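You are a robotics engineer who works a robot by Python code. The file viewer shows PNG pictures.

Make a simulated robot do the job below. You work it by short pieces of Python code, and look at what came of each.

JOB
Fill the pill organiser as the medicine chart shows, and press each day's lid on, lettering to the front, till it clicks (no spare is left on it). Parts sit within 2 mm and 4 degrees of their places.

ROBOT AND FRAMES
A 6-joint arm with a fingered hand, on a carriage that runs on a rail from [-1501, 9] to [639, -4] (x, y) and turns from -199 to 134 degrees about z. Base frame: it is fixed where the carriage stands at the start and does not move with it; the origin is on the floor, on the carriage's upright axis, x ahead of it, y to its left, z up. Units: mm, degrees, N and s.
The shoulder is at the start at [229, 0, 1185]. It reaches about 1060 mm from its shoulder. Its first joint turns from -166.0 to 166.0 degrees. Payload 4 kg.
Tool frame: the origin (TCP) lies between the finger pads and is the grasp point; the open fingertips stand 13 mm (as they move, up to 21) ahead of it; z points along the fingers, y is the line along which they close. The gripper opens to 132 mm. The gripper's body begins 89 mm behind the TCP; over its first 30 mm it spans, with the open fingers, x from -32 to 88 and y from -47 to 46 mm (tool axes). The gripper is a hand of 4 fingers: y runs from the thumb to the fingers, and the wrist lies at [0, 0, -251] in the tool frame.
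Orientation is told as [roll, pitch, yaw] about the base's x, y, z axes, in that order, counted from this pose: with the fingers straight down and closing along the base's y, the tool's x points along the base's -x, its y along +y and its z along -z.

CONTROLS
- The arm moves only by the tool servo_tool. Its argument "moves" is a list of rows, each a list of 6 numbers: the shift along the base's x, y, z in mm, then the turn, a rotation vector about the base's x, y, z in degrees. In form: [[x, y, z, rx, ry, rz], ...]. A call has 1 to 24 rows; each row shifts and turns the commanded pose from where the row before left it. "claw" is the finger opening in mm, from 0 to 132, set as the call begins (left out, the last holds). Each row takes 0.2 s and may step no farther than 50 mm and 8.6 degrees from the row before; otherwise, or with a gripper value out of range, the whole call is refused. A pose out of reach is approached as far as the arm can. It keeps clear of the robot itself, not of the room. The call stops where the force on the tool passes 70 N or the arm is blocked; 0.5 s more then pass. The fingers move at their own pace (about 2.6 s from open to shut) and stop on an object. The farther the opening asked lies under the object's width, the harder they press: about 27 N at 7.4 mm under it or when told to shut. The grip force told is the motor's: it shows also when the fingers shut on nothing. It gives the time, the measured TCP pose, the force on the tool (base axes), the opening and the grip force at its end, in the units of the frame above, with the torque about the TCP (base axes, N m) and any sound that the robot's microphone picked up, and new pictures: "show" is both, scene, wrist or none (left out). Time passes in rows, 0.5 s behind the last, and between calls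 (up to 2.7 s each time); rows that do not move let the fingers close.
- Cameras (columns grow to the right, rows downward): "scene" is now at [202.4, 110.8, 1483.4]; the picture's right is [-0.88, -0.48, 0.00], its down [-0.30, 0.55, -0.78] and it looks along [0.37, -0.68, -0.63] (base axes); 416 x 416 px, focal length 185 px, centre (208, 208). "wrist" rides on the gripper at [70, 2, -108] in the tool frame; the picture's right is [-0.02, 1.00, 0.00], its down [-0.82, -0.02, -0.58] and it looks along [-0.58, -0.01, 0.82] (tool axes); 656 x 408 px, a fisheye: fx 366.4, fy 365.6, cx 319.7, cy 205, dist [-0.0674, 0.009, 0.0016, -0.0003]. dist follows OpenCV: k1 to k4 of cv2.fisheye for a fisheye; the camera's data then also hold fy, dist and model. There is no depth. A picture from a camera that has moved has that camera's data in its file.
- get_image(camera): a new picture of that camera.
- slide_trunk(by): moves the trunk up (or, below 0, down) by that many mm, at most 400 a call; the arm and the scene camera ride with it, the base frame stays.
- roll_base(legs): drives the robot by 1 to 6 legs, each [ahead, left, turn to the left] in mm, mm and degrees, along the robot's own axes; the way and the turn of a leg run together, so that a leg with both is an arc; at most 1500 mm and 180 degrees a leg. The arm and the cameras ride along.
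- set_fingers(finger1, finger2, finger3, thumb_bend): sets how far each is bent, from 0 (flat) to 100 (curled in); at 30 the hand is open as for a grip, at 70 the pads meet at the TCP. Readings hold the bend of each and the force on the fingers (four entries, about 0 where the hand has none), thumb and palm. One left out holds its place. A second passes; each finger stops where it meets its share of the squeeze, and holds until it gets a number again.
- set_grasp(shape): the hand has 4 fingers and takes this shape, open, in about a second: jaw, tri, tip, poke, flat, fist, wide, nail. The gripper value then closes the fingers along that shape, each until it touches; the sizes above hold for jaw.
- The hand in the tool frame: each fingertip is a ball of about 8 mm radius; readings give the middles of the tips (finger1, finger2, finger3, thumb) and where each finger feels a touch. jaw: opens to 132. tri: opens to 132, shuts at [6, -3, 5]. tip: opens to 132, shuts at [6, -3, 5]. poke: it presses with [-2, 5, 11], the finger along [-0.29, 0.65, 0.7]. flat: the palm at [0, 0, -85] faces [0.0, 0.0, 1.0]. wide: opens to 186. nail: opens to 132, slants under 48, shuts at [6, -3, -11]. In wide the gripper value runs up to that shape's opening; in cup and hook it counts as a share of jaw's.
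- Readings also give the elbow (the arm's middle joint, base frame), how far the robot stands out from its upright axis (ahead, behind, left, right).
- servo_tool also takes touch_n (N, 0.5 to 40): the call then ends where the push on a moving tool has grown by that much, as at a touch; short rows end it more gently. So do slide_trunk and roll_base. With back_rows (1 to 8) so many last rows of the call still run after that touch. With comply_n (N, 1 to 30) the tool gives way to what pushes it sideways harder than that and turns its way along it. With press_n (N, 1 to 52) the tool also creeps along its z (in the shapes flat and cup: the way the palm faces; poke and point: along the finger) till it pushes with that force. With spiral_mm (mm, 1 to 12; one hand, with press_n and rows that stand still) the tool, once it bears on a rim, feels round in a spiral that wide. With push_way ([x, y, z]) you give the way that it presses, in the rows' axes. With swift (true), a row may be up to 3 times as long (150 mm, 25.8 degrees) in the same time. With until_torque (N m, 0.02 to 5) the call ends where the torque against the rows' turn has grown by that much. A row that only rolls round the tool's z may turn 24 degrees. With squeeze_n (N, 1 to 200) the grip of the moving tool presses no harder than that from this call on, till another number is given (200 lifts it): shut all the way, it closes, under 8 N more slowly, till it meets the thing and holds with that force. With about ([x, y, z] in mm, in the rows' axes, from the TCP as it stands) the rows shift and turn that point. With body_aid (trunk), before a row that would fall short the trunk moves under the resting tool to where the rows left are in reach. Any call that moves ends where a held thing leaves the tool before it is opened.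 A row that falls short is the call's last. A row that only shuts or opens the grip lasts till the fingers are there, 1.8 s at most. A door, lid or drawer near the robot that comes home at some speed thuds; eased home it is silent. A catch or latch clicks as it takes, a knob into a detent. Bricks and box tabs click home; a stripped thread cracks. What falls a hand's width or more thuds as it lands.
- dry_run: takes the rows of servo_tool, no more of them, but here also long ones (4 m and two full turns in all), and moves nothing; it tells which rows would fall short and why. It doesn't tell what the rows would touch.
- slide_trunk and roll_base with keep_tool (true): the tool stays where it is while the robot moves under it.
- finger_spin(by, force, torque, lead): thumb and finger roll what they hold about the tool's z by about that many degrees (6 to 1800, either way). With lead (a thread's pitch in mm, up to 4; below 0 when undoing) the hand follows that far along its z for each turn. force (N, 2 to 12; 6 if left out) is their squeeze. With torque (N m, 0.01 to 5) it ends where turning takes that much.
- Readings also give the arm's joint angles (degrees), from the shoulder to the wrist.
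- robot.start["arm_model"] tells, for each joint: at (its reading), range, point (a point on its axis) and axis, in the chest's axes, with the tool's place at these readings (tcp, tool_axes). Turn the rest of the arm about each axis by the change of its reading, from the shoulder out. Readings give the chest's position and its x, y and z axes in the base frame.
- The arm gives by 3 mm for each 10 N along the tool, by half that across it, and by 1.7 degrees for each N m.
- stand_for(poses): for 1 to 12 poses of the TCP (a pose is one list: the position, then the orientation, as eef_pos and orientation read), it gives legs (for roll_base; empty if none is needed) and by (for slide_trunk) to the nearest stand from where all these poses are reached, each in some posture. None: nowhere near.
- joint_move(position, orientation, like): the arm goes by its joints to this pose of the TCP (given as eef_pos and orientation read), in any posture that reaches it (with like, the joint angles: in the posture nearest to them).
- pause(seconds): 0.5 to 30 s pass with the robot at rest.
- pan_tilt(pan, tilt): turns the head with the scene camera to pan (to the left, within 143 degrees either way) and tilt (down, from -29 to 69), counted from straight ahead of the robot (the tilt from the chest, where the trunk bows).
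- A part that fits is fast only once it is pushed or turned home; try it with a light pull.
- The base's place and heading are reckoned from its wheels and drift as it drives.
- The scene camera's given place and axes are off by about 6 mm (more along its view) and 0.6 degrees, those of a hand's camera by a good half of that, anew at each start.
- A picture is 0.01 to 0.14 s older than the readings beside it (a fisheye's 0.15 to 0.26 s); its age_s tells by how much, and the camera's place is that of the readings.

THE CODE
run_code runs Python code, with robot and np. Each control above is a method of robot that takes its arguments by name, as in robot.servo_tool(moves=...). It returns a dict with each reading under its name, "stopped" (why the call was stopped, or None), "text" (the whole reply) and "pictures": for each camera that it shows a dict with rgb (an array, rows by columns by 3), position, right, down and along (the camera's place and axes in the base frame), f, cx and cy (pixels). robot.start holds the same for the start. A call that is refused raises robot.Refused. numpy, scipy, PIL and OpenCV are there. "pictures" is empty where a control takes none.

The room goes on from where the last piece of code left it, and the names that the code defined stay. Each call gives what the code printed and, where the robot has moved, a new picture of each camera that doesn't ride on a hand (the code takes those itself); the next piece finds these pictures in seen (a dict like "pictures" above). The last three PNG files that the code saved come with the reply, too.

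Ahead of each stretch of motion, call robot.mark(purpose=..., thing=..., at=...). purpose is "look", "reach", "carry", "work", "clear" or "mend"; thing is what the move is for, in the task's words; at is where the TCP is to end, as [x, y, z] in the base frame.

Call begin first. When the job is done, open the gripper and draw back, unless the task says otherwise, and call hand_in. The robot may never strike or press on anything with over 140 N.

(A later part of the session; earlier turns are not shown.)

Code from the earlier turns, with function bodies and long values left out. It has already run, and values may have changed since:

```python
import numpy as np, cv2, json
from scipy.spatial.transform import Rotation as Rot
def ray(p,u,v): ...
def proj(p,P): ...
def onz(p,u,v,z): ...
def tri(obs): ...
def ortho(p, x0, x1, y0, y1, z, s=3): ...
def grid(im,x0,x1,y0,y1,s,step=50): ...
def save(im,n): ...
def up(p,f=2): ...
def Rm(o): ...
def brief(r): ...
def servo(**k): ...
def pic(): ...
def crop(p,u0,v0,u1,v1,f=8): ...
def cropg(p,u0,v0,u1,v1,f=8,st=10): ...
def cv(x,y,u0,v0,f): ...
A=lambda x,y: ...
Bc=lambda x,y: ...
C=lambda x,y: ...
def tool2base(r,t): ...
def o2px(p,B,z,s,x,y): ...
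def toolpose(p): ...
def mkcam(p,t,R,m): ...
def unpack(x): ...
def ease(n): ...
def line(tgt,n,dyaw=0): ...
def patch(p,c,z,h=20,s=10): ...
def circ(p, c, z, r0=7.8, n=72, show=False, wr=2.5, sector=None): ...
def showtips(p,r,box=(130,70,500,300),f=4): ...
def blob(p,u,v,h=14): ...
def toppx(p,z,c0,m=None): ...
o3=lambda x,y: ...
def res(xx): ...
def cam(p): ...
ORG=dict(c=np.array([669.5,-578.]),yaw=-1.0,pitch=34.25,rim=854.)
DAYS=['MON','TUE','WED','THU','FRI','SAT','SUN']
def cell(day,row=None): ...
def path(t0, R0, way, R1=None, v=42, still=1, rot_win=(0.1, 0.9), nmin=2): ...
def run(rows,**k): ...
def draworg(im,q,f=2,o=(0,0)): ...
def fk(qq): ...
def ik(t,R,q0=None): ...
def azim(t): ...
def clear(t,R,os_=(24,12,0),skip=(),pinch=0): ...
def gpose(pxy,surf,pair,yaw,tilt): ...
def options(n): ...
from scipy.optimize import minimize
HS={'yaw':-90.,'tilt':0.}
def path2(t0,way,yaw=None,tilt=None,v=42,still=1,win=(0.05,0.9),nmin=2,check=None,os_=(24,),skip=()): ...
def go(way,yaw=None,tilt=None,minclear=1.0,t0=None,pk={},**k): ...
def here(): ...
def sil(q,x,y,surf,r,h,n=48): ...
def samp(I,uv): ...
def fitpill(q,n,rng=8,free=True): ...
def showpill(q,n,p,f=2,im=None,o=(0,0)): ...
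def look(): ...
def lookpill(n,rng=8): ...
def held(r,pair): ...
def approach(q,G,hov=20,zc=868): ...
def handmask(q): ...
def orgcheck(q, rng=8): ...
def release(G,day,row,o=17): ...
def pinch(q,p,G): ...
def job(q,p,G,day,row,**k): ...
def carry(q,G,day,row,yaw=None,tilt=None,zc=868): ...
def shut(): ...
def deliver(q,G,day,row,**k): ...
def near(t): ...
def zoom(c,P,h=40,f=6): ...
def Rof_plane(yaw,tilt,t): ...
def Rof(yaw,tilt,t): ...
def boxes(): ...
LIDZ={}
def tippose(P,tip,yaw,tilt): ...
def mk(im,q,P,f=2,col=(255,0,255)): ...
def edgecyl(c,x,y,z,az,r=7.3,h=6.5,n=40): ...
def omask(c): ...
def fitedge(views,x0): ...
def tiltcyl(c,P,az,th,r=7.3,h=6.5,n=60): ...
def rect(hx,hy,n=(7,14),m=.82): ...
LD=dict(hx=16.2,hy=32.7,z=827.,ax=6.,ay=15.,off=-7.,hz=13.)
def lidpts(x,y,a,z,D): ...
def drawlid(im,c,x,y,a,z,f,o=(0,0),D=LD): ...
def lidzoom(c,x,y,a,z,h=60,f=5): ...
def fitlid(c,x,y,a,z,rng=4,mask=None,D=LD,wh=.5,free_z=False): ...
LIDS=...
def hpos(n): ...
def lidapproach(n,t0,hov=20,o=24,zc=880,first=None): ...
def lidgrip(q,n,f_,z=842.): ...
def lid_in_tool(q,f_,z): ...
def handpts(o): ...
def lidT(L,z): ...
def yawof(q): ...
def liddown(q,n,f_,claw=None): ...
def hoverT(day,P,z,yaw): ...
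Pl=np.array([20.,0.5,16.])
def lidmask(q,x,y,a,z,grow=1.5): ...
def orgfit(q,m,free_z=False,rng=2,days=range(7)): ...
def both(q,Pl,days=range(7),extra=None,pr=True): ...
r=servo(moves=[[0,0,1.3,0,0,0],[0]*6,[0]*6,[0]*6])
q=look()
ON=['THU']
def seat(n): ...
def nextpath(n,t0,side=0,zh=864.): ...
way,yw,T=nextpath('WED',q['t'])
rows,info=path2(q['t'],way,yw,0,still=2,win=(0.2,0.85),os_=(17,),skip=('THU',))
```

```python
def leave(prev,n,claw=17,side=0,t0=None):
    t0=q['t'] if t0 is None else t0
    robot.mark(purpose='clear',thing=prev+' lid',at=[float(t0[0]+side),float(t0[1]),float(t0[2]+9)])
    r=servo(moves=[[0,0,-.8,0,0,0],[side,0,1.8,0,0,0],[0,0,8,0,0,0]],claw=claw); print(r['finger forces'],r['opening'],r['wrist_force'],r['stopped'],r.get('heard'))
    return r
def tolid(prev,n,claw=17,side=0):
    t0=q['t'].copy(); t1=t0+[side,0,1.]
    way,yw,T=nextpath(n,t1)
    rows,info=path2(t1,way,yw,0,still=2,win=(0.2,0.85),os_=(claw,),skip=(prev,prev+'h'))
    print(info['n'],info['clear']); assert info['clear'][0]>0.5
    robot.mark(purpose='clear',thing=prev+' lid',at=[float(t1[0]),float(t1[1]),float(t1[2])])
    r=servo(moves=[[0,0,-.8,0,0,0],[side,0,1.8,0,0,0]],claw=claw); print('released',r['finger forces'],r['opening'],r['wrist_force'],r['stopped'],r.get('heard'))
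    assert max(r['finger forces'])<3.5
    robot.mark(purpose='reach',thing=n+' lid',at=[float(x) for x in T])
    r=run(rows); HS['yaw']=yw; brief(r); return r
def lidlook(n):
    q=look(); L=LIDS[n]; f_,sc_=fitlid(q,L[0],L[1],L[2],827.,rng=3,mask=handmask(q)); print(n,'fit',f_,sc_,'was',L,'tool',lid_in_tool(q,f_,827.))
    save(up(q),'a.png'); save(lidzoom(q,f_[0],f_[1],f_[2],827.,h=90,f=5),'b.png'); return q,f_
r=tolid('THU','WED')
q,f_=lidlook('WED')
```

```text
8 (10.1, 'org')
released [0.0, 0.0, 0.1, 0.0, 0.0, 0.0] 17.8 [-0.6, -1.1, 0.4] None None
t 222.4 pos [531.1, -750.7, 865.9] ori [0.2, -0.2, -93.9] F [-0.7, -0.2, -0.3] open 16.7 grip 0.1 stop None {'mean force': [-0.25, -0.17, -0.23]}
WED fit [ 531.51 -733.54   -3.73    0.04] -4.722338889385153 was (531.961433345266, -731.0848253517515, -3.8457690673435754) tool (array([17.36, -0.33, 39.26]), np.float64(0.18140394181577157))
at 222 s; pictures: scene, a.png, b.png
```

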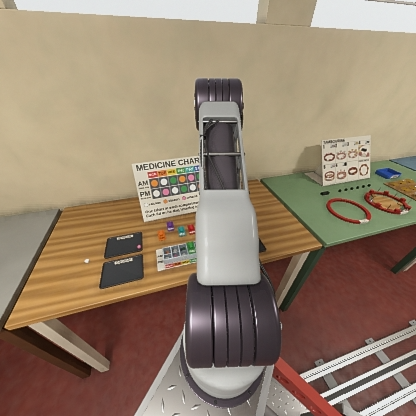

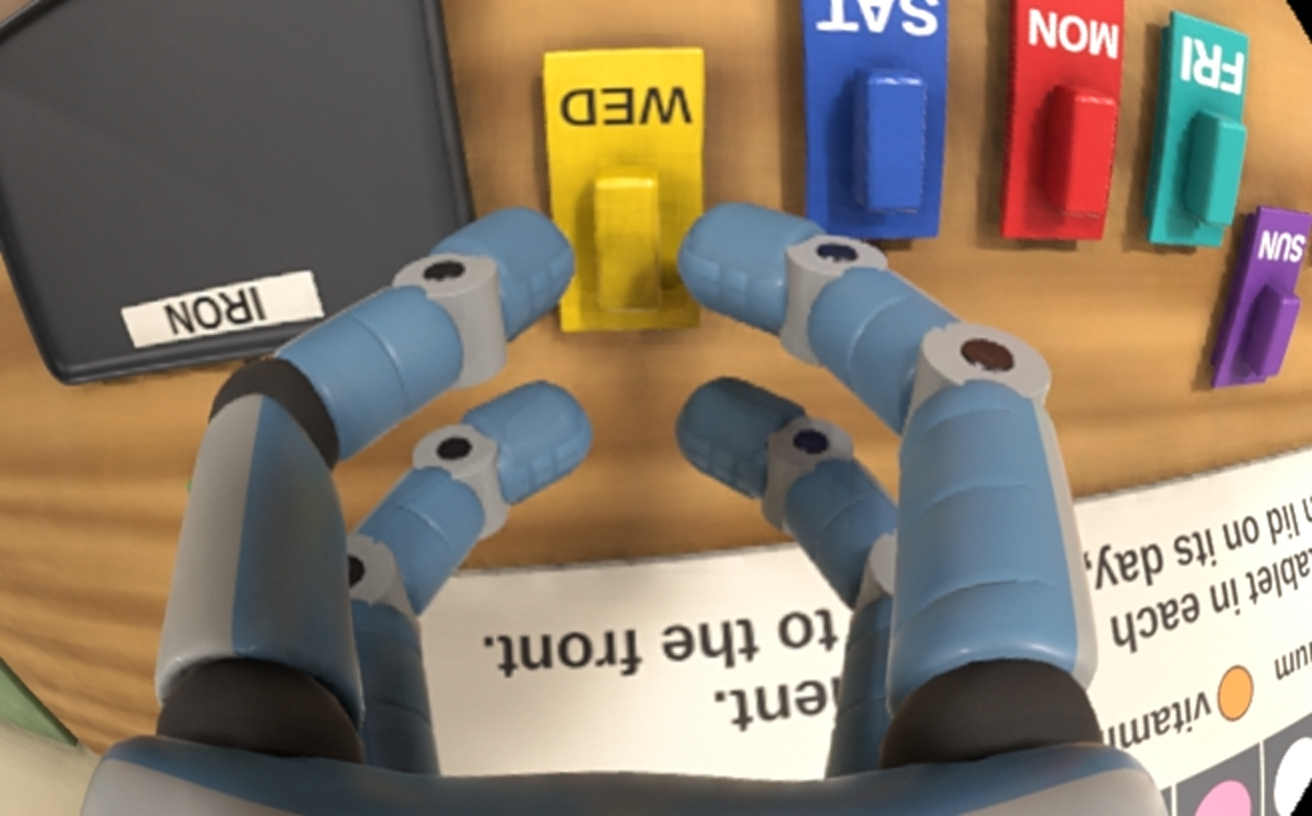

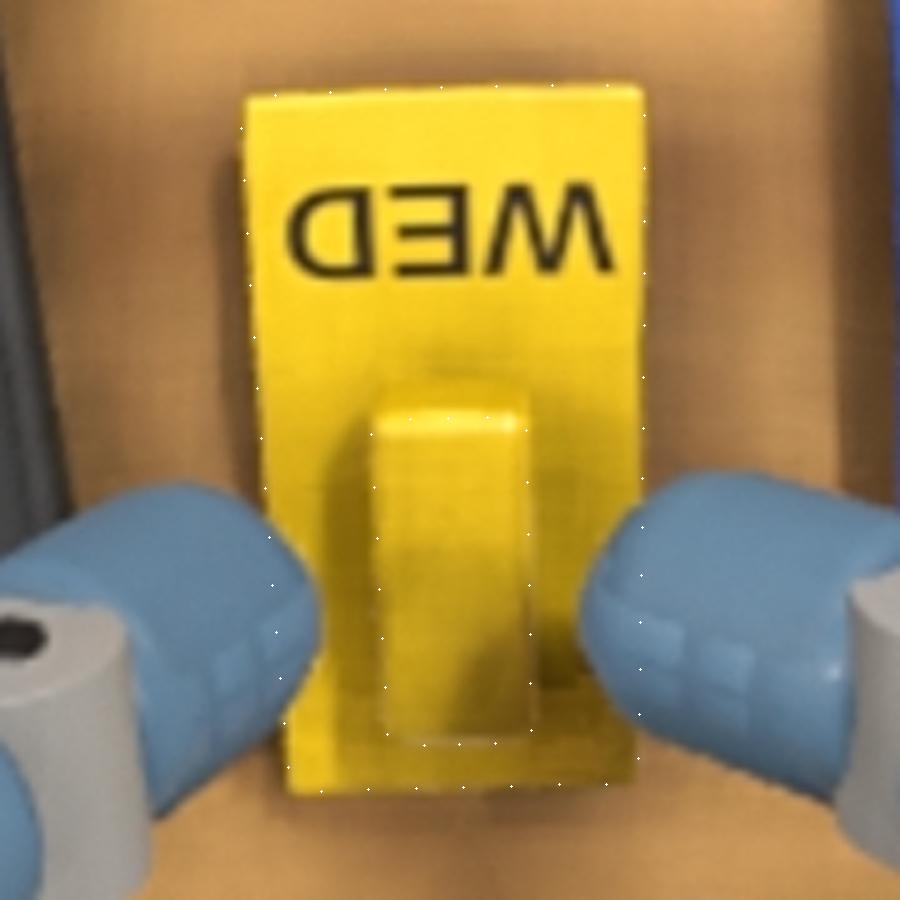

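```python
def grab(n):
    global q,f_,Pl
    r=liddown(q,n,f_)
    z=r['eef_pos'][2]
    assert z<846.5, z
    r=servo(moves=[[0]*6]*3,claw=0,squeeze_n=12); brief(r); print(r['finger forces'],r['fingertips'],r['touch'])
    q=look(); L=LIDS[n]; f_,sc_=fitlid(q,L[0],L[1],L[2],827.,rng=3,mask=handmask(q)); P,dy=lid_in_tool(q,f_,827.); print('held',f_,sc_,P,dy)
    Pl=np.r_[P[:2],16.]
    save(up(q),'a.png'); save(lidzoom(q,f_[0],f_[1],f_[2],827.,h=100,f=5),'b.png'); return r
r=grab('WED')
```

```text
step [ -0.31  -2.58 -18.83] dyaw 0.0
t 224.8 pos [529.2, -753.7, 842.6] ori [0.3, -0.2, -93.9] F [-0.2, 0.5, 0.6] open 16.8 grip 0.1 stop stopped in row 7: the force on the tool changed by as much as was asked; the commanded pose now lies on the row's line, as far along as the tool got {}
[0.7, 0.0, 0.1, 0.1, 0.1, 0.1] [[20.8, 15.1, 14.0], None, None, None] [[18.2, 16.9, 5.4], [-18.5, 16.2, 5.3], [-17.3, -15.9, 4.7], [19.3, -16.3, 4.9]]
t 226.1 pos [529.2, -753.6, 842.3] ori [0.2, -0.2, -93.9] F [-0.6, 0.5, 0.5] open 7.4 grip 12.0 stop None {'mean force': [-0.09, 0.12, 1.0]}
[9.0, 0.0, 0.0, 0.1, 8.9, 0.0] [[18.6, 11.5, 5.1], [-17.9, 5.2, 3.7], [-17.7, -5.4, 4.0], [18.4, -11.6, 5.1]] [[18.5, 6.0, 5.0], None, None, [18.9, -6.9, 5.5]]
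held [ 530.67 -732.8    -4.81   -0.28] -4.06463264673092 [21.07 -0.79 15.3 ] -0.9121799253338421
at 226 s; pictures: scene, a.png, b.png
```

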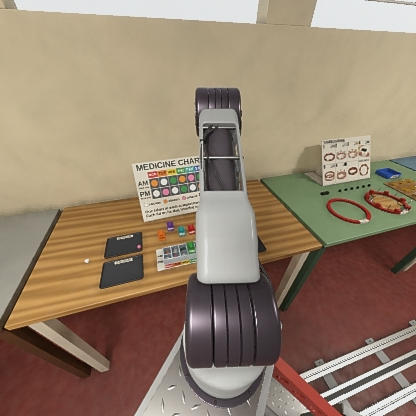

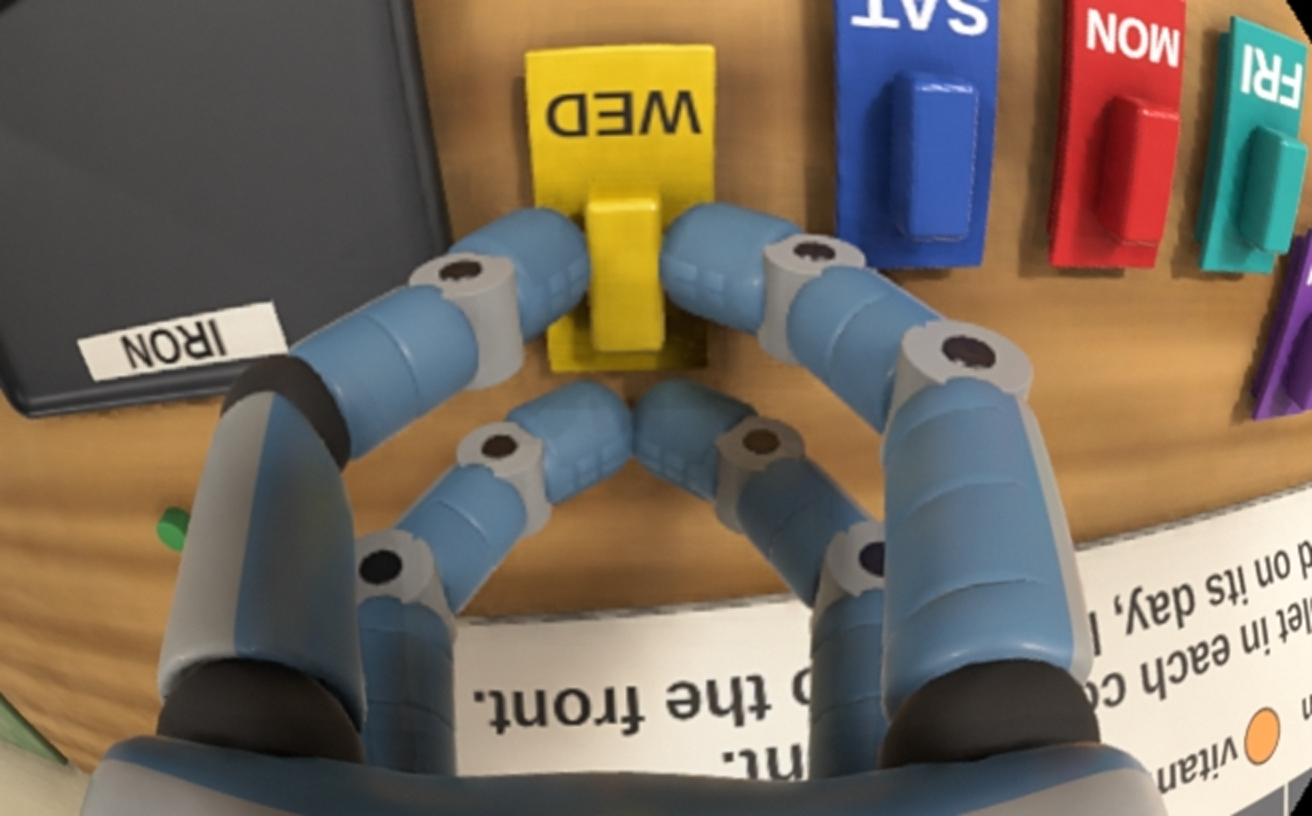

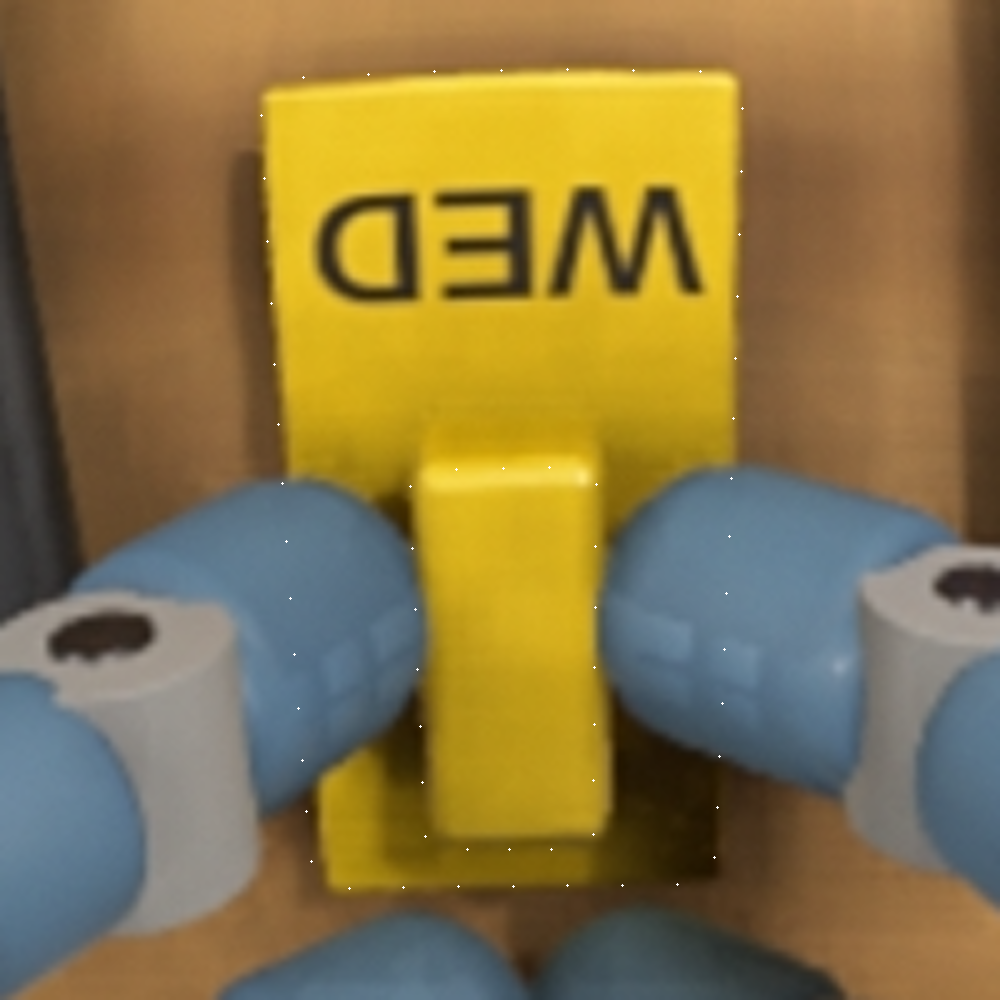

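```python
def lidmodel(D=LD,nx=9,ny=17):
    P=[];N=[];W=[]
    for (hx,hy,off,z,w,nx_,ny_) in ((D['hx'],D['hy'],0,0,1,nx,ny),(D['ax'],D['ay'],D['off'],D['hz'],.6,4,9)):
        for s in (-1,1):
            for x in np.linspace(-hx+1.2,hx-1.2,nx_): P.append((x,off+s*hy,z)); N.append((0,s,0)); W.append(w)
            for y in np.linspace(-hy+1.2,hy-1.2,ny_): P.append((s*hx,off+y,z)); N.append((s,0,0)); W.append(w)
    return np.array(P),np.array(N,float),np.array(W)
LM=lidmodel()
def lidgeo(p):
    R=Rot.from_euler('xyz',[p[4],p[5],p[2]],degrees=True).as_matrix(); return LM[0]@R.T+[p[0],p[1],p[3]],LM[1]@R.T
def fit6(c,p0,mask,free=(0,1,2),dl=.9,reg=(.004,.002)):
    I=cv2.cvtColor(c['rgb'].astype(np.float32)/255,cv2.COLOR_RGB2Lab); I[...,0]*=.7; p0=np.array(p0,float); free=list(free)
    P,N=lidgeo(p0); u=proj(c,P); ok=(u[:,0]>5)&(u[:,0]<650)&(u[:,1]>5)&(u[:,1]<402); ok[ok]=cv2.dilate(mask,np.ones((3,3),np.uint8))[u[ok,1].astype(int),u[ok,0].astype(int)]==0
    def sc(v,dl=dl):
        p=p0.copy(); p[free]=v; P,N=lidgeo(p); P=P[ok];N=N[ok]; u=proj(c,P); n=proj(c,P+N*.2)-u; n/=np.linalg.norm(n,axis=1)[:,None]
        g=np.sqrt(np.linalg.norm(samp(I,u+n*dl)-samp(I,u-n*dl),axis=1)); return -(g*LM[2][ok]).sum()/LM[2][ok].sum()+reg[0]*(p[3]-p0[3])**2+reg[1]*((p[4]-p0[4])**2+(p[5]-p0[5])**2)
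    best=None
    for da in (-1.5,0,1.5):
        v0=p0[free].copy(); v0[2]+=da; st=np.array([.6,.6,1,.7,1.5,1.5])[free]
        for d_ in (1.8,dl):
            s=minimize(lambda v:sc(v,d_),v0,method='Nelder-Mead',options=dict(initial_simplex=v0+np.vstack([np.zeros(len(free)),np.diag(st)]),xatol=.01,fatol=1e-4)); v0=s.x
        if best is None or s.fun<best.fun: best=s
    p=p0.copy(); p[free]=best.x; return p,best.fun
def zoom6(c,p,h=100,f=5):
    u,v=proj(c,[p[0],p[1],p[3]]); o=(int(np.clip(u-h,0,656-2*h)),int(np.clip(v-h,0,408-2*h))); im=crop(c,o[0],o[1],o[0]+2*h,o[1]+2*h,f).copy()
    for u in proj(c,lidgeo(p)[0]): cv2.circle(im,tuple(((u-o+.5)*f).astype(int).tolist()),2,(255,0,255),-1)
    return im
hm=handmask(q)
p3,s3=fit6(q,[f_[0],f_[1],f_[2],827,0,0],hm); print(p3,s3)
p6,s6=fit6(q,p3,hm,free=range(6)); print(p6,s6)
save(np.hstack([zoom6(q,p3),zoom6(q,p6)]),'a.png')
```

```text
[ 530.98 -733.1    -3.91  827.      0.      0.  ] -4.792760401087647
[ 530.91 -733.2    -3.96  824.64    2.17    0.41] -5.0016140815725265
at 226 s; pictures: a.png
```

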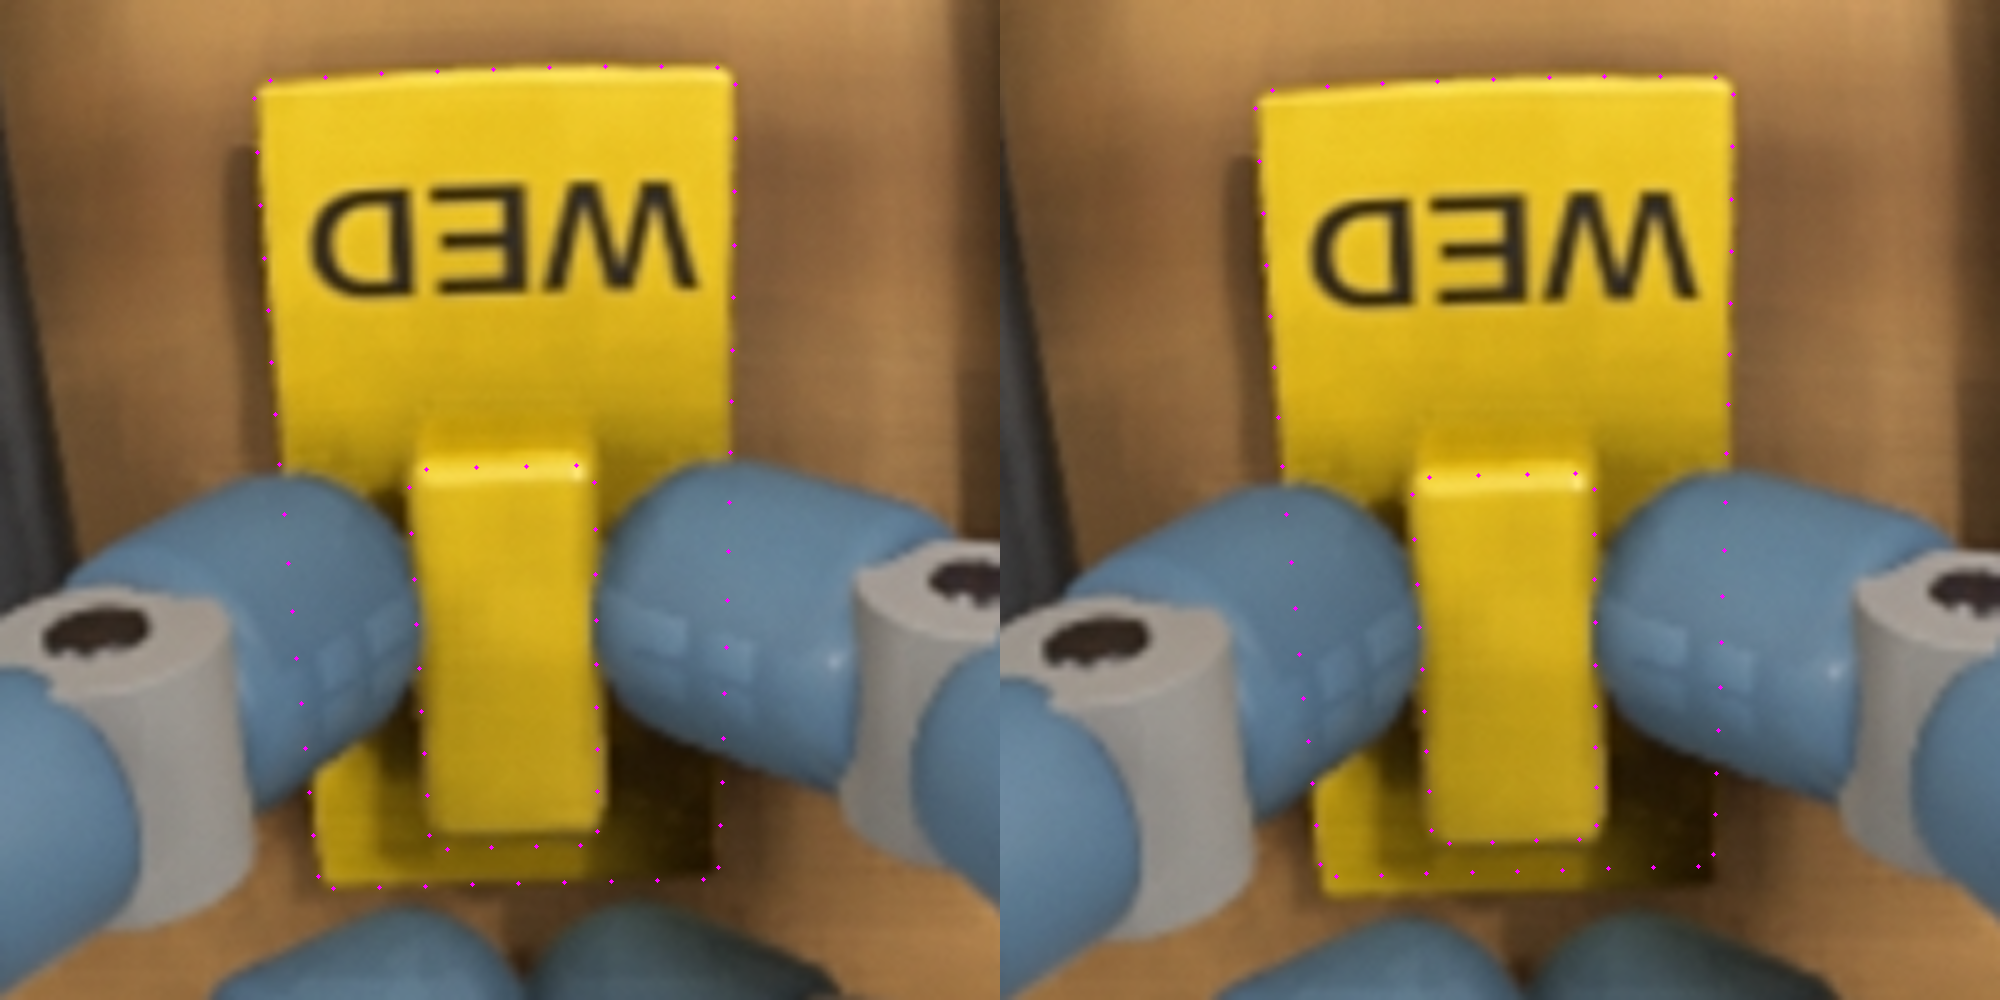

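```python
def held(q,Pl):
    c0=q['t']+q['R']@Pl; hm=handmask(q)
    p,s=fit6(q,[c0[0],c0[1],yawof(q),c0[2],0,0],hm); P,dy=lid_in_tool(q,p,c0[2]); return p,s,P,dy
def carry(n,zh=885.):
    global q,T
    p,s,P,dy=held(q,Pl); print('in hand',P,dy,s)
    yw=ORG['yaw']-90-dy; yw=HS['yaw']+(yw-(yawof(q)-90))
    T=hoverT(n,np.r_[P[:2],16.],zh,ORG['yaw']-90-dy); T[:2]+=[-.2,.7]; t0=q['t']; d=T[:2]-t0[:2]; u=d/np.linalg.norm(d)
    way=[[t0[0],t0[1],t0[2]+34],np.r_[t0[:2]+d*.42,903.],np.r_[T[:2]-u*4,905.],T]
    rows,info=path2(t0,way,yw,0,still=2,win=(0.18,0.85),os_=(7,),skip=(n,n+'h'))
    # clearance of the lid itself
    best=(1e9,None); G=np.array([(x,y,23.5) for x in np.linspace(-32.7,32.7,9) for y in (-16.2,0,16.2)])+[P[0],P[1],0]
    for i in range(2,len(info['pts'])-2):
        for a in (0,.33,.66):
            t=info['pts'][i]*(1-a)+info['pts'][i+1]*a; W=t+G@info['Rs'][i].T
            for k,(x,y,hx,hy,z,an) in boxes().items():
                if k in (n,n+'h'): continue
                an=np.radians(an); D=W[:,:2]-[x,y]; l=np.stack([D@[np.cos(an),np.sin(an)],D@[-np.sin(an),np.cos(an)]],1); dd=np.c_[np.abs(l)-[hx,hy],W[:,2]-z]
                s_=(np.linalg.norm(np.maximum(dd,0),axis=1)+np.minimum(dd.max(1),0)).min()
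                if s_<best[0]: best=(round(float(s_),1),k)
    print(info['n'],'hand',info['clear'],'lid',best,T,yw); print(np.round(info['pts'],1)); return rows,info,yw,best
rows,info,yw,best=carry('WED')
```

```text
in hand [20.69 -0.46 16.  ] 0.12469699360091946 -4.768022872507571
9 hand (10.4, 'THUh') lid (5.6, 'THUh') [ 702.69 -598.24  885.  ] -90.81840717650866
[[ 530.  -753.8  842.4]
 [ 530.  -753.8  851.9]
 [ 535.7 -748.6  874.9]
 [ 564.3 -722.9  889. ]
 [ 593.9 -696.2  899.2]
 [ 624.3 -668.9  903.3]
 [ 654.8 -641.4  904.1]
 [ 685.4 -613.8  904.1]
 [ 701.2 -599.6  894.3]
 [ 702.7 -598.2  885. ]]
at 226 s; pictures: none, as the robot has not moved
```

```python
def docarry(n,rows,yw):
    global q
    robot.mark(purpose='carry',thing=n+' lid',at=[float(T[0]),float(T[1]),872.])
    r=run(rows); HS['yaw']=yw; brief(r); print(r['finger forces']); assert not r['stopped']
    q=look(); return measure(n)
def measure(n):
    p,s,P,dy=held(q,Pl); m=handmask(q)|lidmask(q,p[0],p[1],p[2],p[3])
    for k in ON:
        if k!=n: m|=lidmask(q,*LIDS[k],856.)
    days=[i for i,d_ in enumerate(DAYS) if d_ not in ON and d_!=n]
    print('lid',p[:4],s,P,dy); out=None
    if days:
        o,so,k=orgfit(q,m,True,days=days); a=np.radians(o[2]); c=o[:2]+(3-DAYS.index(n))*ORG['pitch']*np.array([np.cos(a),np.sin(a)])
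        out=c+[-.2,.7]-p[:2]; print('org',o,so,k,'-> shift',out,'dyaw',o[2]-p[2])
    for k in ON:
        if k==n or abs(DAYS.index(k)-DAYS.index(n))>2: continue
        mm=handmask(q)|lidmask(q,p[0],p[1],p[2],p[3])
        pk,sk=fit6(q,[*LIDS[k][:2],ORG['yaw'],856.,0,0],mm); a=np.radians(ORG['yaw']); c=pk[:2]+(DAYS.index(k)-DAYS.index(n))*ORG['pitch']*np.array([np.cos(a),np.sin(a)])
        print(' by',k,pk[:3],round(sk,2),'-> shift',c-p[:2])
    save(draworg(up(q),q),'a.png'); save(zoom6(q,p,h=130,f=4),'b.png'); return out
sh=docarry('WED',rows,yw)
```

```text
t 228.4 pos [703.7, -597.8, 885.5] ori [0.1, -0.2, -90.8] F [-1.6, 0.1, 0.4] open 7.4 grip 12.7 stop None {'mean force': [-0.21, -0.03, -0.3]}
[10.3, 0.0, 0.0, 0.1, 10.4, 0.0]
lid [ 704.07 -577.02   -0.89  869.25] -5.191776087531794 [20.72 -0.34 16.  ] -0.05351119074132882
org [ 668.86 -577.47   -0.54   -0.92] 63.73314666748047 249 -> shift [-1.16 -0.08] dyaw 0.35469177454223266
 by THU [ 669.23 -577.12   -1.05] -4.7 -> shift [-0.6  -0.55]
at 228 s; pictures: scene, a.png, b.png
```

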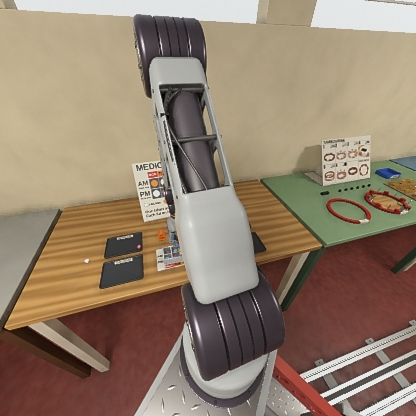

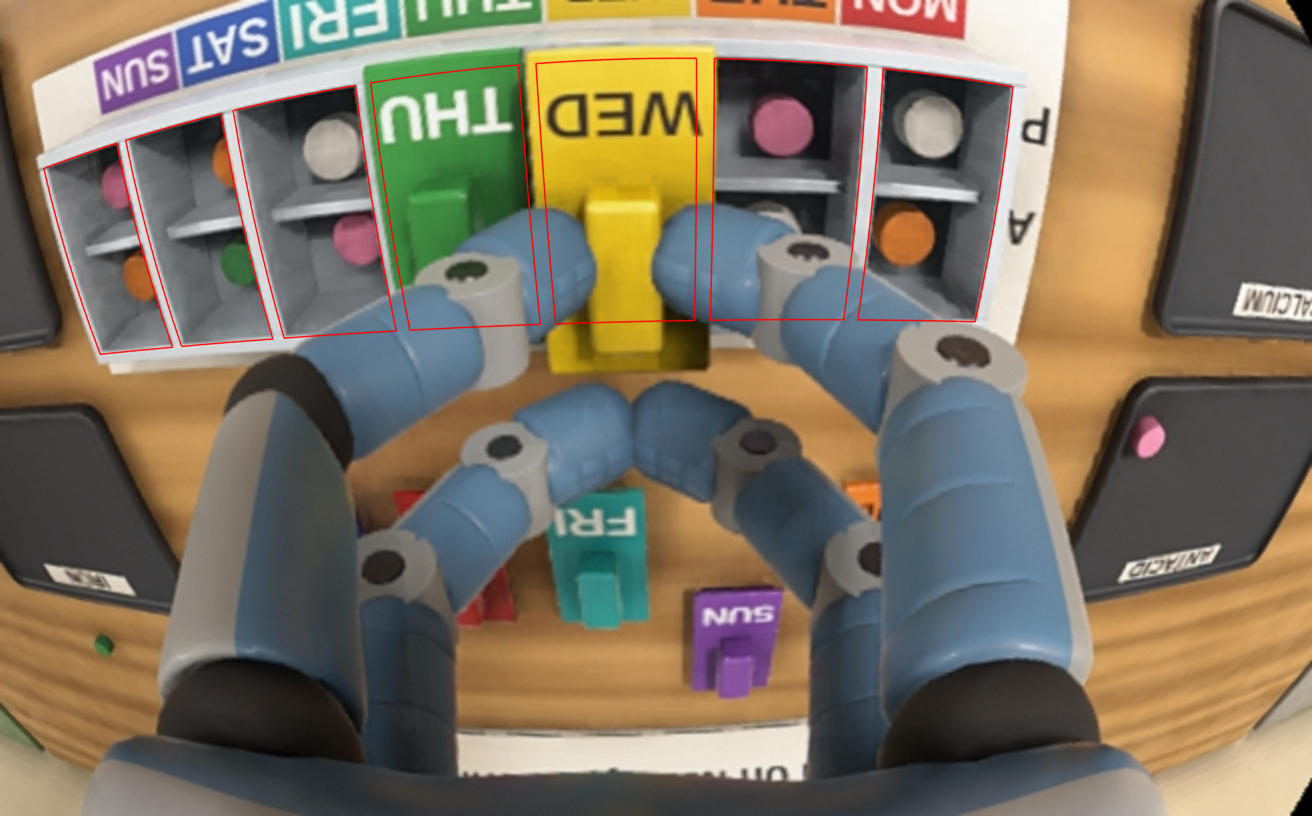

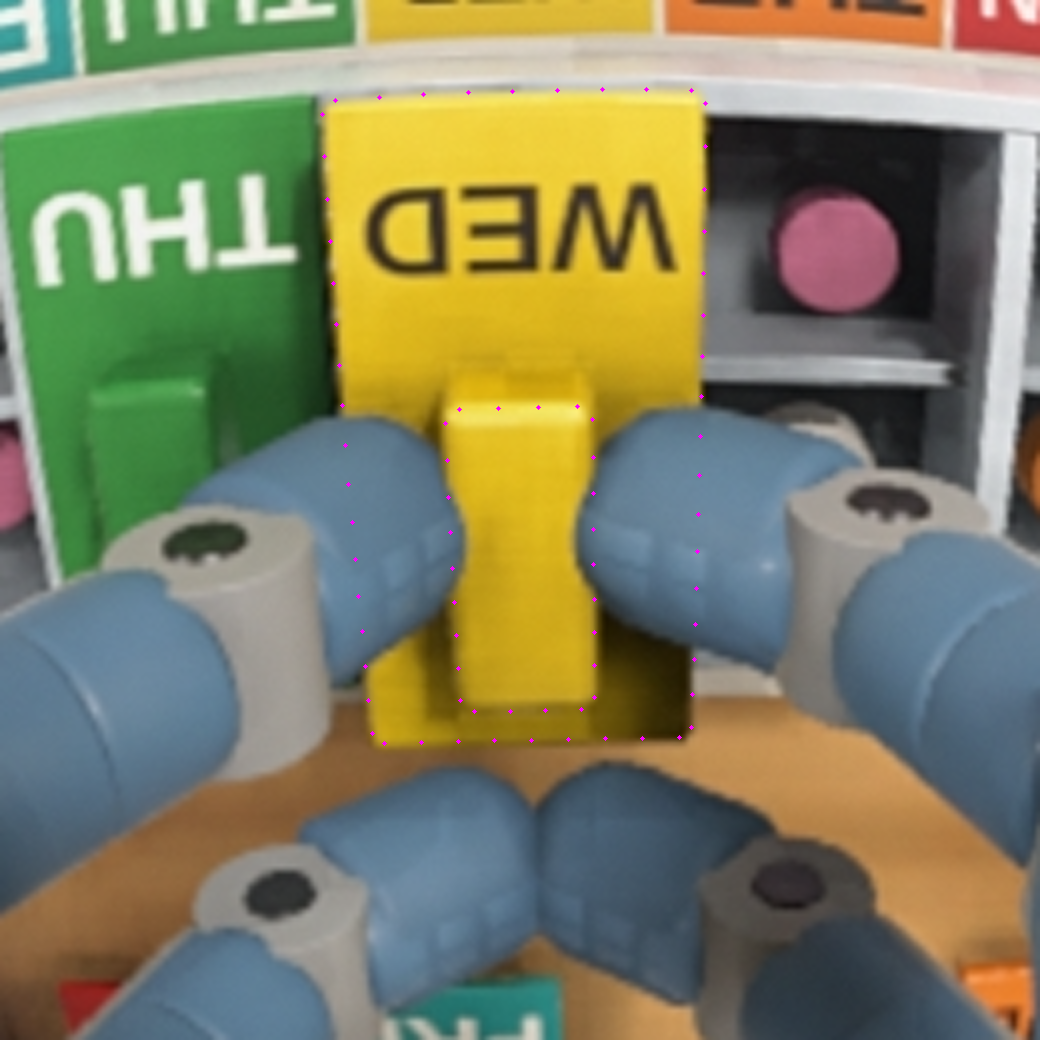

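```python
def lower(n,sh,dyaw=0.):
    global q
    z=q['t'][2]; dz=z-878.5
    robot.mark(purpose='carry',thing=n+' lid',at=[float(q['t'][0]+sh[0]),float(q['t'][1]+sh[1]),874.])
    r=servo(moves=[[float(sh[0]),float(sh[1]),-dz*.5,0,0,float(dyaw)],[0,0,-dz*.5,0,0,0]]+[[0,0,-1.5,0,0,0]]*6,touch_n=3); HS['yaw']+=dyaw
    brief(r); print(r['finger forces'],r['touch'],r['moment'],r.get('heard')); q=look(); print(q['t']); return measure(n)
sh=lower('WED',[-.9,-.3])
```

```text
t 230.5 pos [702.7, -597.7, 874.1] ori [0.1, -0.1, -90.8] F [0.6, 0.0, 1.1] open 7.4 grip 11.8 stop stopped in row 8: the force on the tool changed by as much as was asked; the commanded pose now lies on the row's line, as far along as the tool got {}
[11.0, 0.0, 0.0, 0.1, 11.0, 0.0] [[18.9, 5.6, 5.1], None, None, [18.9, -7.4, 4.8]] [0.02, 0.01, -0.02] None
[ 702.95 -597.73  873.94]
lid [ 702.94 -577.08   -0.93  857.89] -5.267752495678988 [20.69 -0.35 16.  ] -0.0690127940452705
org [ 668.79 -577.13   -0.74   -0.22] 65.63037872314453 247 -> shift [-0.1   0.21] dyaw 0.19297442761136474
 by THU [ 668.95 -576.5    -1.01] -5.01 -> shift [0.26 0.13]
at 230 s; pictures: scene, a.png, b.png
```

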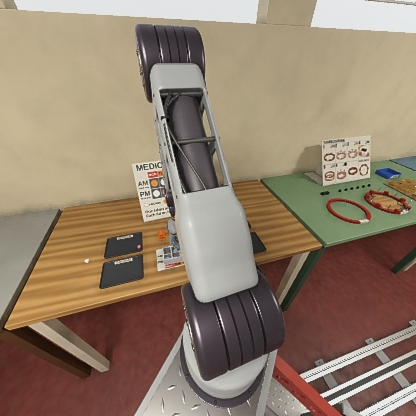

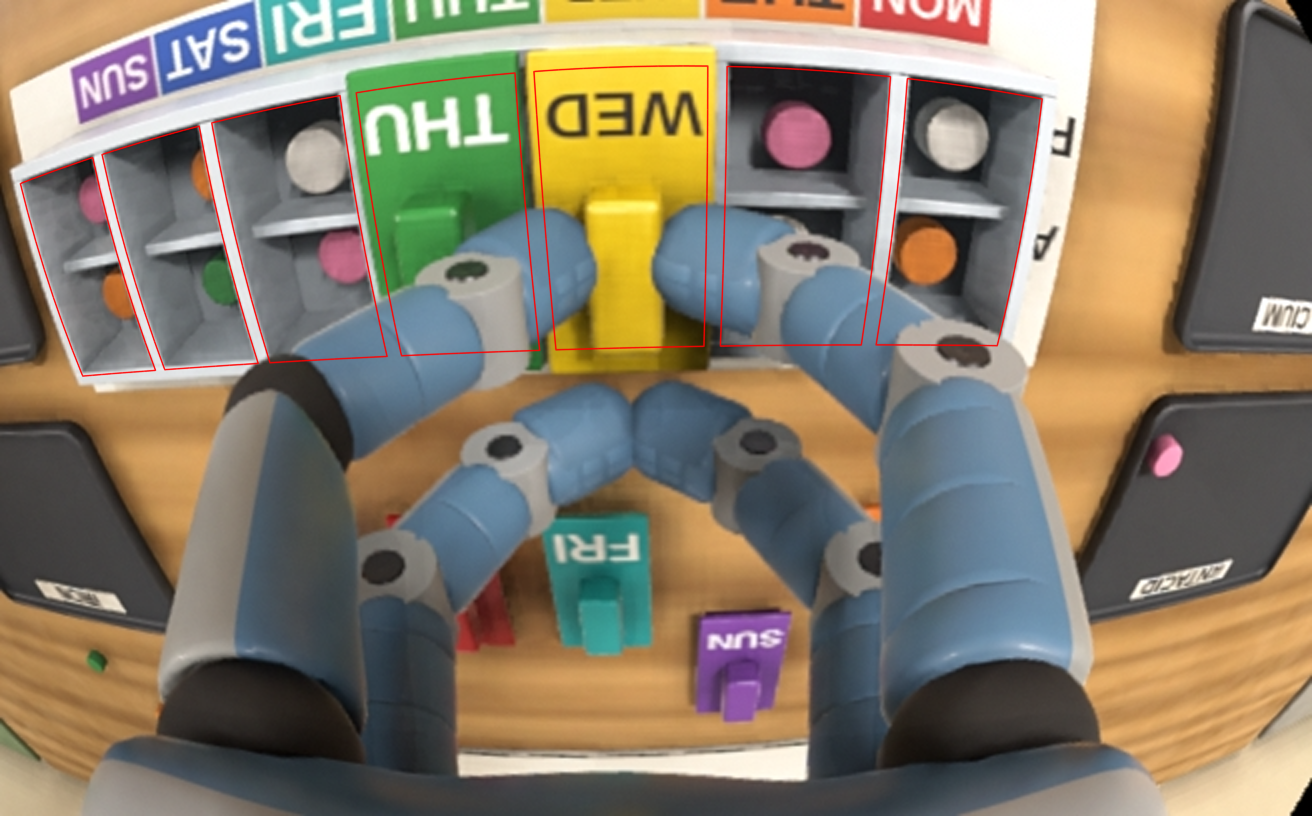

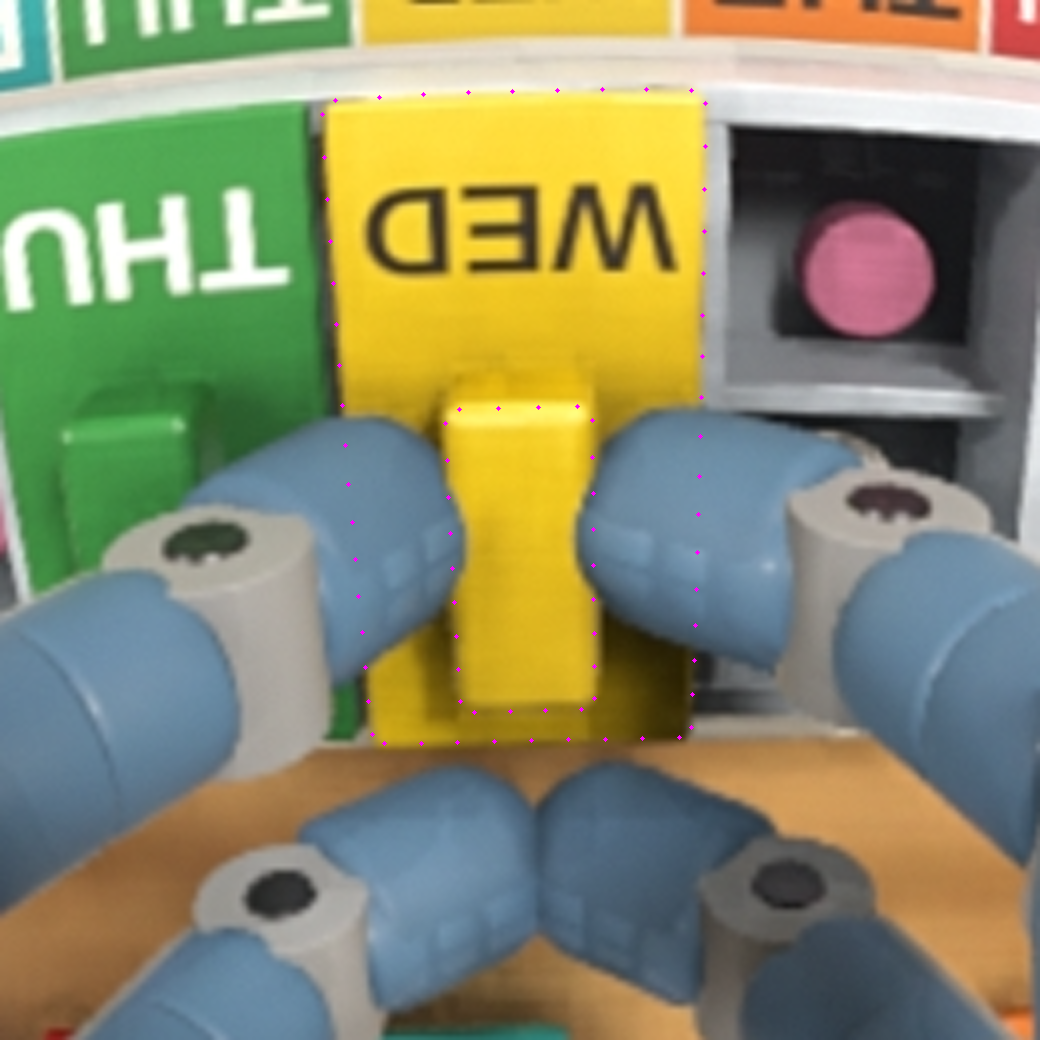

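```python
def press(n,F=18):
    global q
    robot.mark(purpose='work',thing=n+' lid',at=[float(q['t'][0]),float(q['t'][1]),871.5])
    r=servo(moves=[[0]*6]*5,press_n=F); brief(r); print('heard',r.get('heard'),r['finger forces'],r['touch'])
    if not r.get('heard'):
        q=look(); measure(n); return r
    up_=r['wrist_force'][2]*.41+1.0
    r=servo(moves=[[0,0,up_*.45,0,0,0],[0,0,up_*.35,0,0,0],[0,0,up_*.2,0,0,0],[0]*6,[0]*6]); brief(r); print('pull',up_,r.get('heard'),r['finger forces'])
    q=look(); print(q['t']); measure(n); return r
r=press('WED')
```

```text
t 231.6 pos [701.9, -598.0, 872.8] ori [-0.2, 0.2, -90.8] F [-0.1, 1.4, 16.5] open 7.9 grip 12.5 stop None {'mean force': [-0.21, 0.67, 13.09]}
heard snap [19.3, 0.0, 0.0, 0.0, 20.8, 0.1] [[18.2, 8.1, 8.4], None, None, [17.3, -9.6, 8.0]]
t 232.7 pos [702.9, -598.6, 873.8] ori [-0.2, 0.2, -90.8] F [0.4, 0.1, -2.2] open 7.5 grip 12.0 stop None {'mean force': [0.62, -0.13, -2.11]}
pull 7.765 None [10.2, 0.0, 0.1, 0.1, 9.9, 0.0]
[ 702.43 -598.4   873.18]
lid [ 702.36 -577.95   -1.18  857.26] -5.1029637974578055 [20.39 -0.36 16.  ] -0.2847090768716073
org [ 668.23 -578.33   -0.79    0.2 ] 64.37732696533203 248 -> shift [-0.09 -0.16] dyaw 0.38643926984585597
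 by THU [ 668.26 -577.67   -1.08] -4.72 -> shift [ 0.14 -0.17]
at 233 s; pictures: scene, a.png, b.png
```

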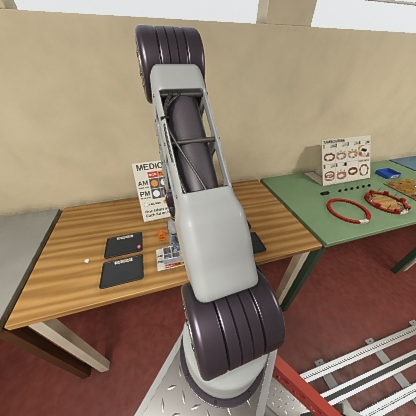

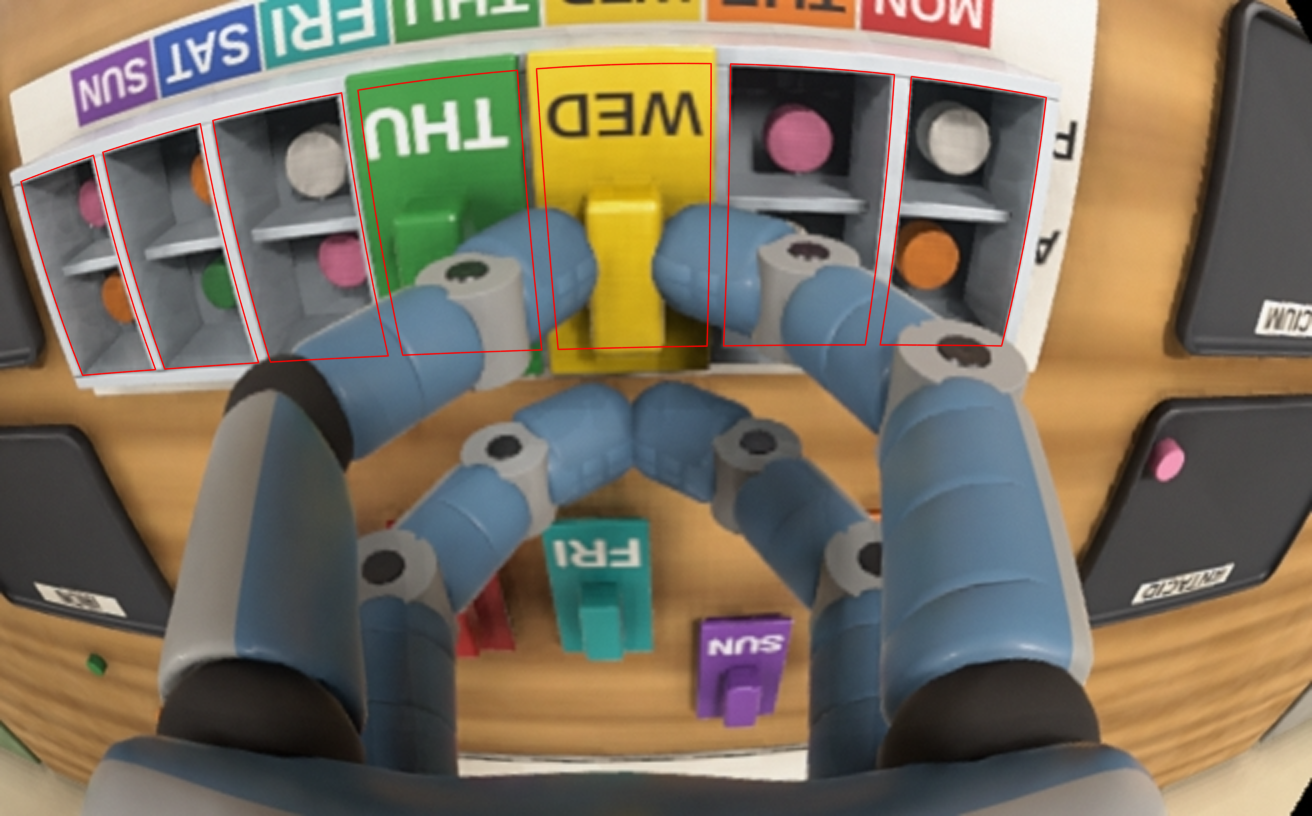

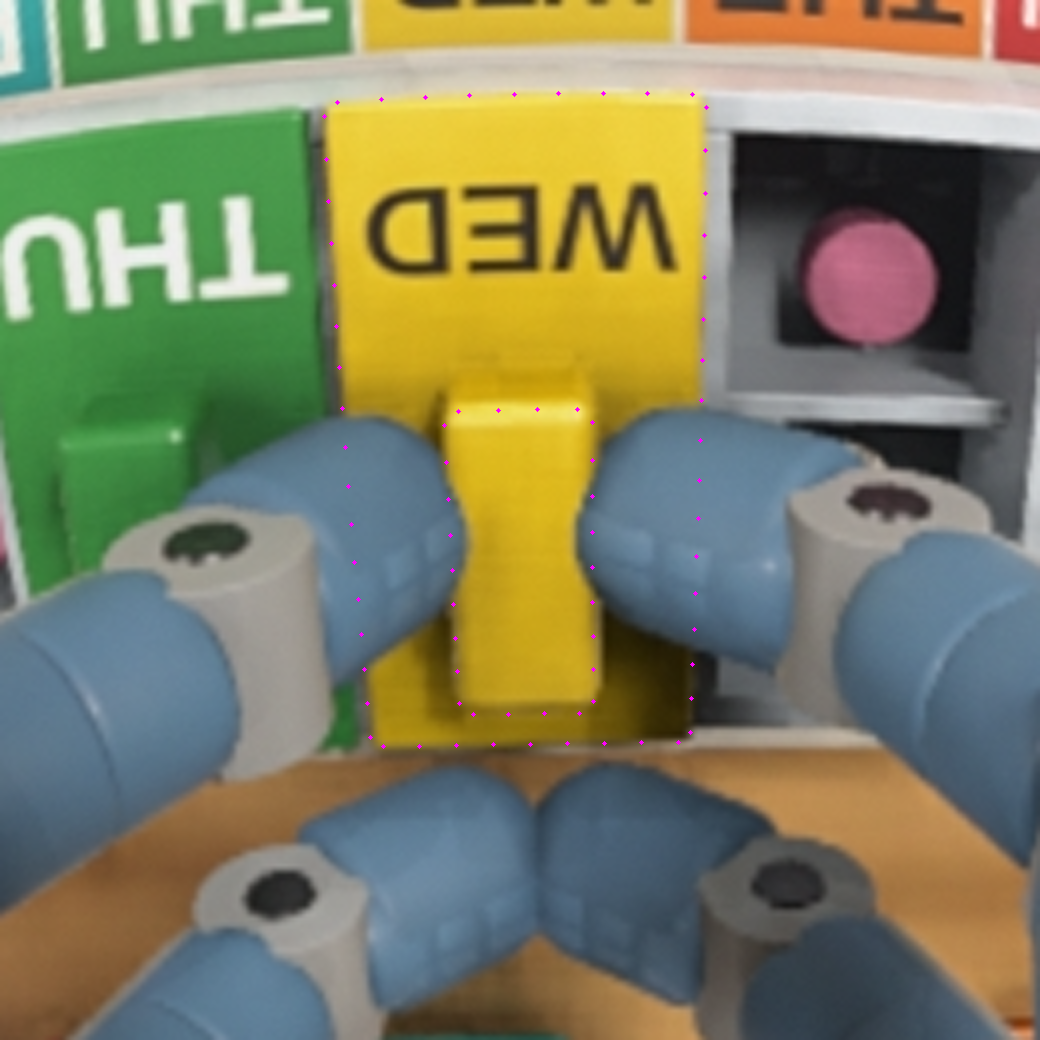

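```python
def tolid(prev,n,claw=14.5,side=0):
    seat(prev); t0=q['t'].copy(); t1=t0+[side,0,1.]
    way,yw,T=nextpath(n,t1); yw=HS['yaw']+(yw-(yawof(q)-90)); yw=yw if abs(yw-HS['yaw'])>.4 else HS['yaw']
    rows,info=path2(t1,way,yw,0,still=2,win=(0.2,0.85),os_=(17,),skip=(prev,prev+'h'))
    print(info['n'],info['clear'],[clear(p,R,(17,)) for p,R in zip(info['pts'],info['Rs'])]); assert info['clear'][0]>0.0
    robot.mark(purpose='clear',thing=prev+' lid',at=[float(t1[0]),float(t1[1]),float(t1[2])])
    r=servo(moves=[[0,0,-.6,0,0,0],[side,0,1.6,0,0,0]],claw=claw); print('released',r['finger forces'],r['opening'],r['wrist_force'],r['stopped'],r.get('heard'))
    assert max(r['finger forces'])<3.5
    robot.mark(purpose='reach',thing=n+' lid',at=[float(x) for x in T])
    r=run(rows,claw=claw+3.5); HS['yaw']=yw; brief(r); print(r.get('heard')); return r
def lidlook(n):
    q=look(); L=LIDS[n]; hm=handmask(q); f_,sc_=fitlid(q,L[0],L[1],L[2],827.,rng=4,mask=hm); p,s=fit6(q,[f_[0],f_[1],f_[2],827.,0,0],hm)
    print(n,'fit',f_[:3],p[:3],s,'was',L,'tool',lid_in_tool(q,p,827.))
    save(up(q),'a.png'); save(zoom6(q,p),'b.png'); return q,p
r=tolid('WED','TUE',side=.5)
q,f_=lidlook('TUE')
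```

```text
7 (1.9, 'THUh') [(0.6, 'THUh'), (3.7, 'WEDh'), (12.7, 'WEDh'), (25.3, 'WEDh'), (37.9, 'TUEh'), (24.2, 'TUEh'), (17.2, 'TUEh'), (13.2, 'TUEh')]
released [0.0, 0.0, 0.0, 0.0, 0.0, 0.0] 13.4 [0.2, 0.5, 0.0] None None
t 236.2 pos [785.9, -735.3, 865.9] ori [-0.2, 0.3, -90.8] F [-0.6, 0.1, 0.2] open 16.4 grip 0.1 stop None {'mean force': [-0.08, -0.29, -0.14]}
None
TUE fit [ 784.45 -715.96    2.29] [ 784.43 -715.88    2.42] -3.8507965133815523 was (787.3097517128774, -714.4723203854155, -0.5289627955771028) tool (array([18.58, -1.62, 38.35]), np.float64(3.3198603754434854))
at 236 s; pictures: scene, a.png, b.png
```

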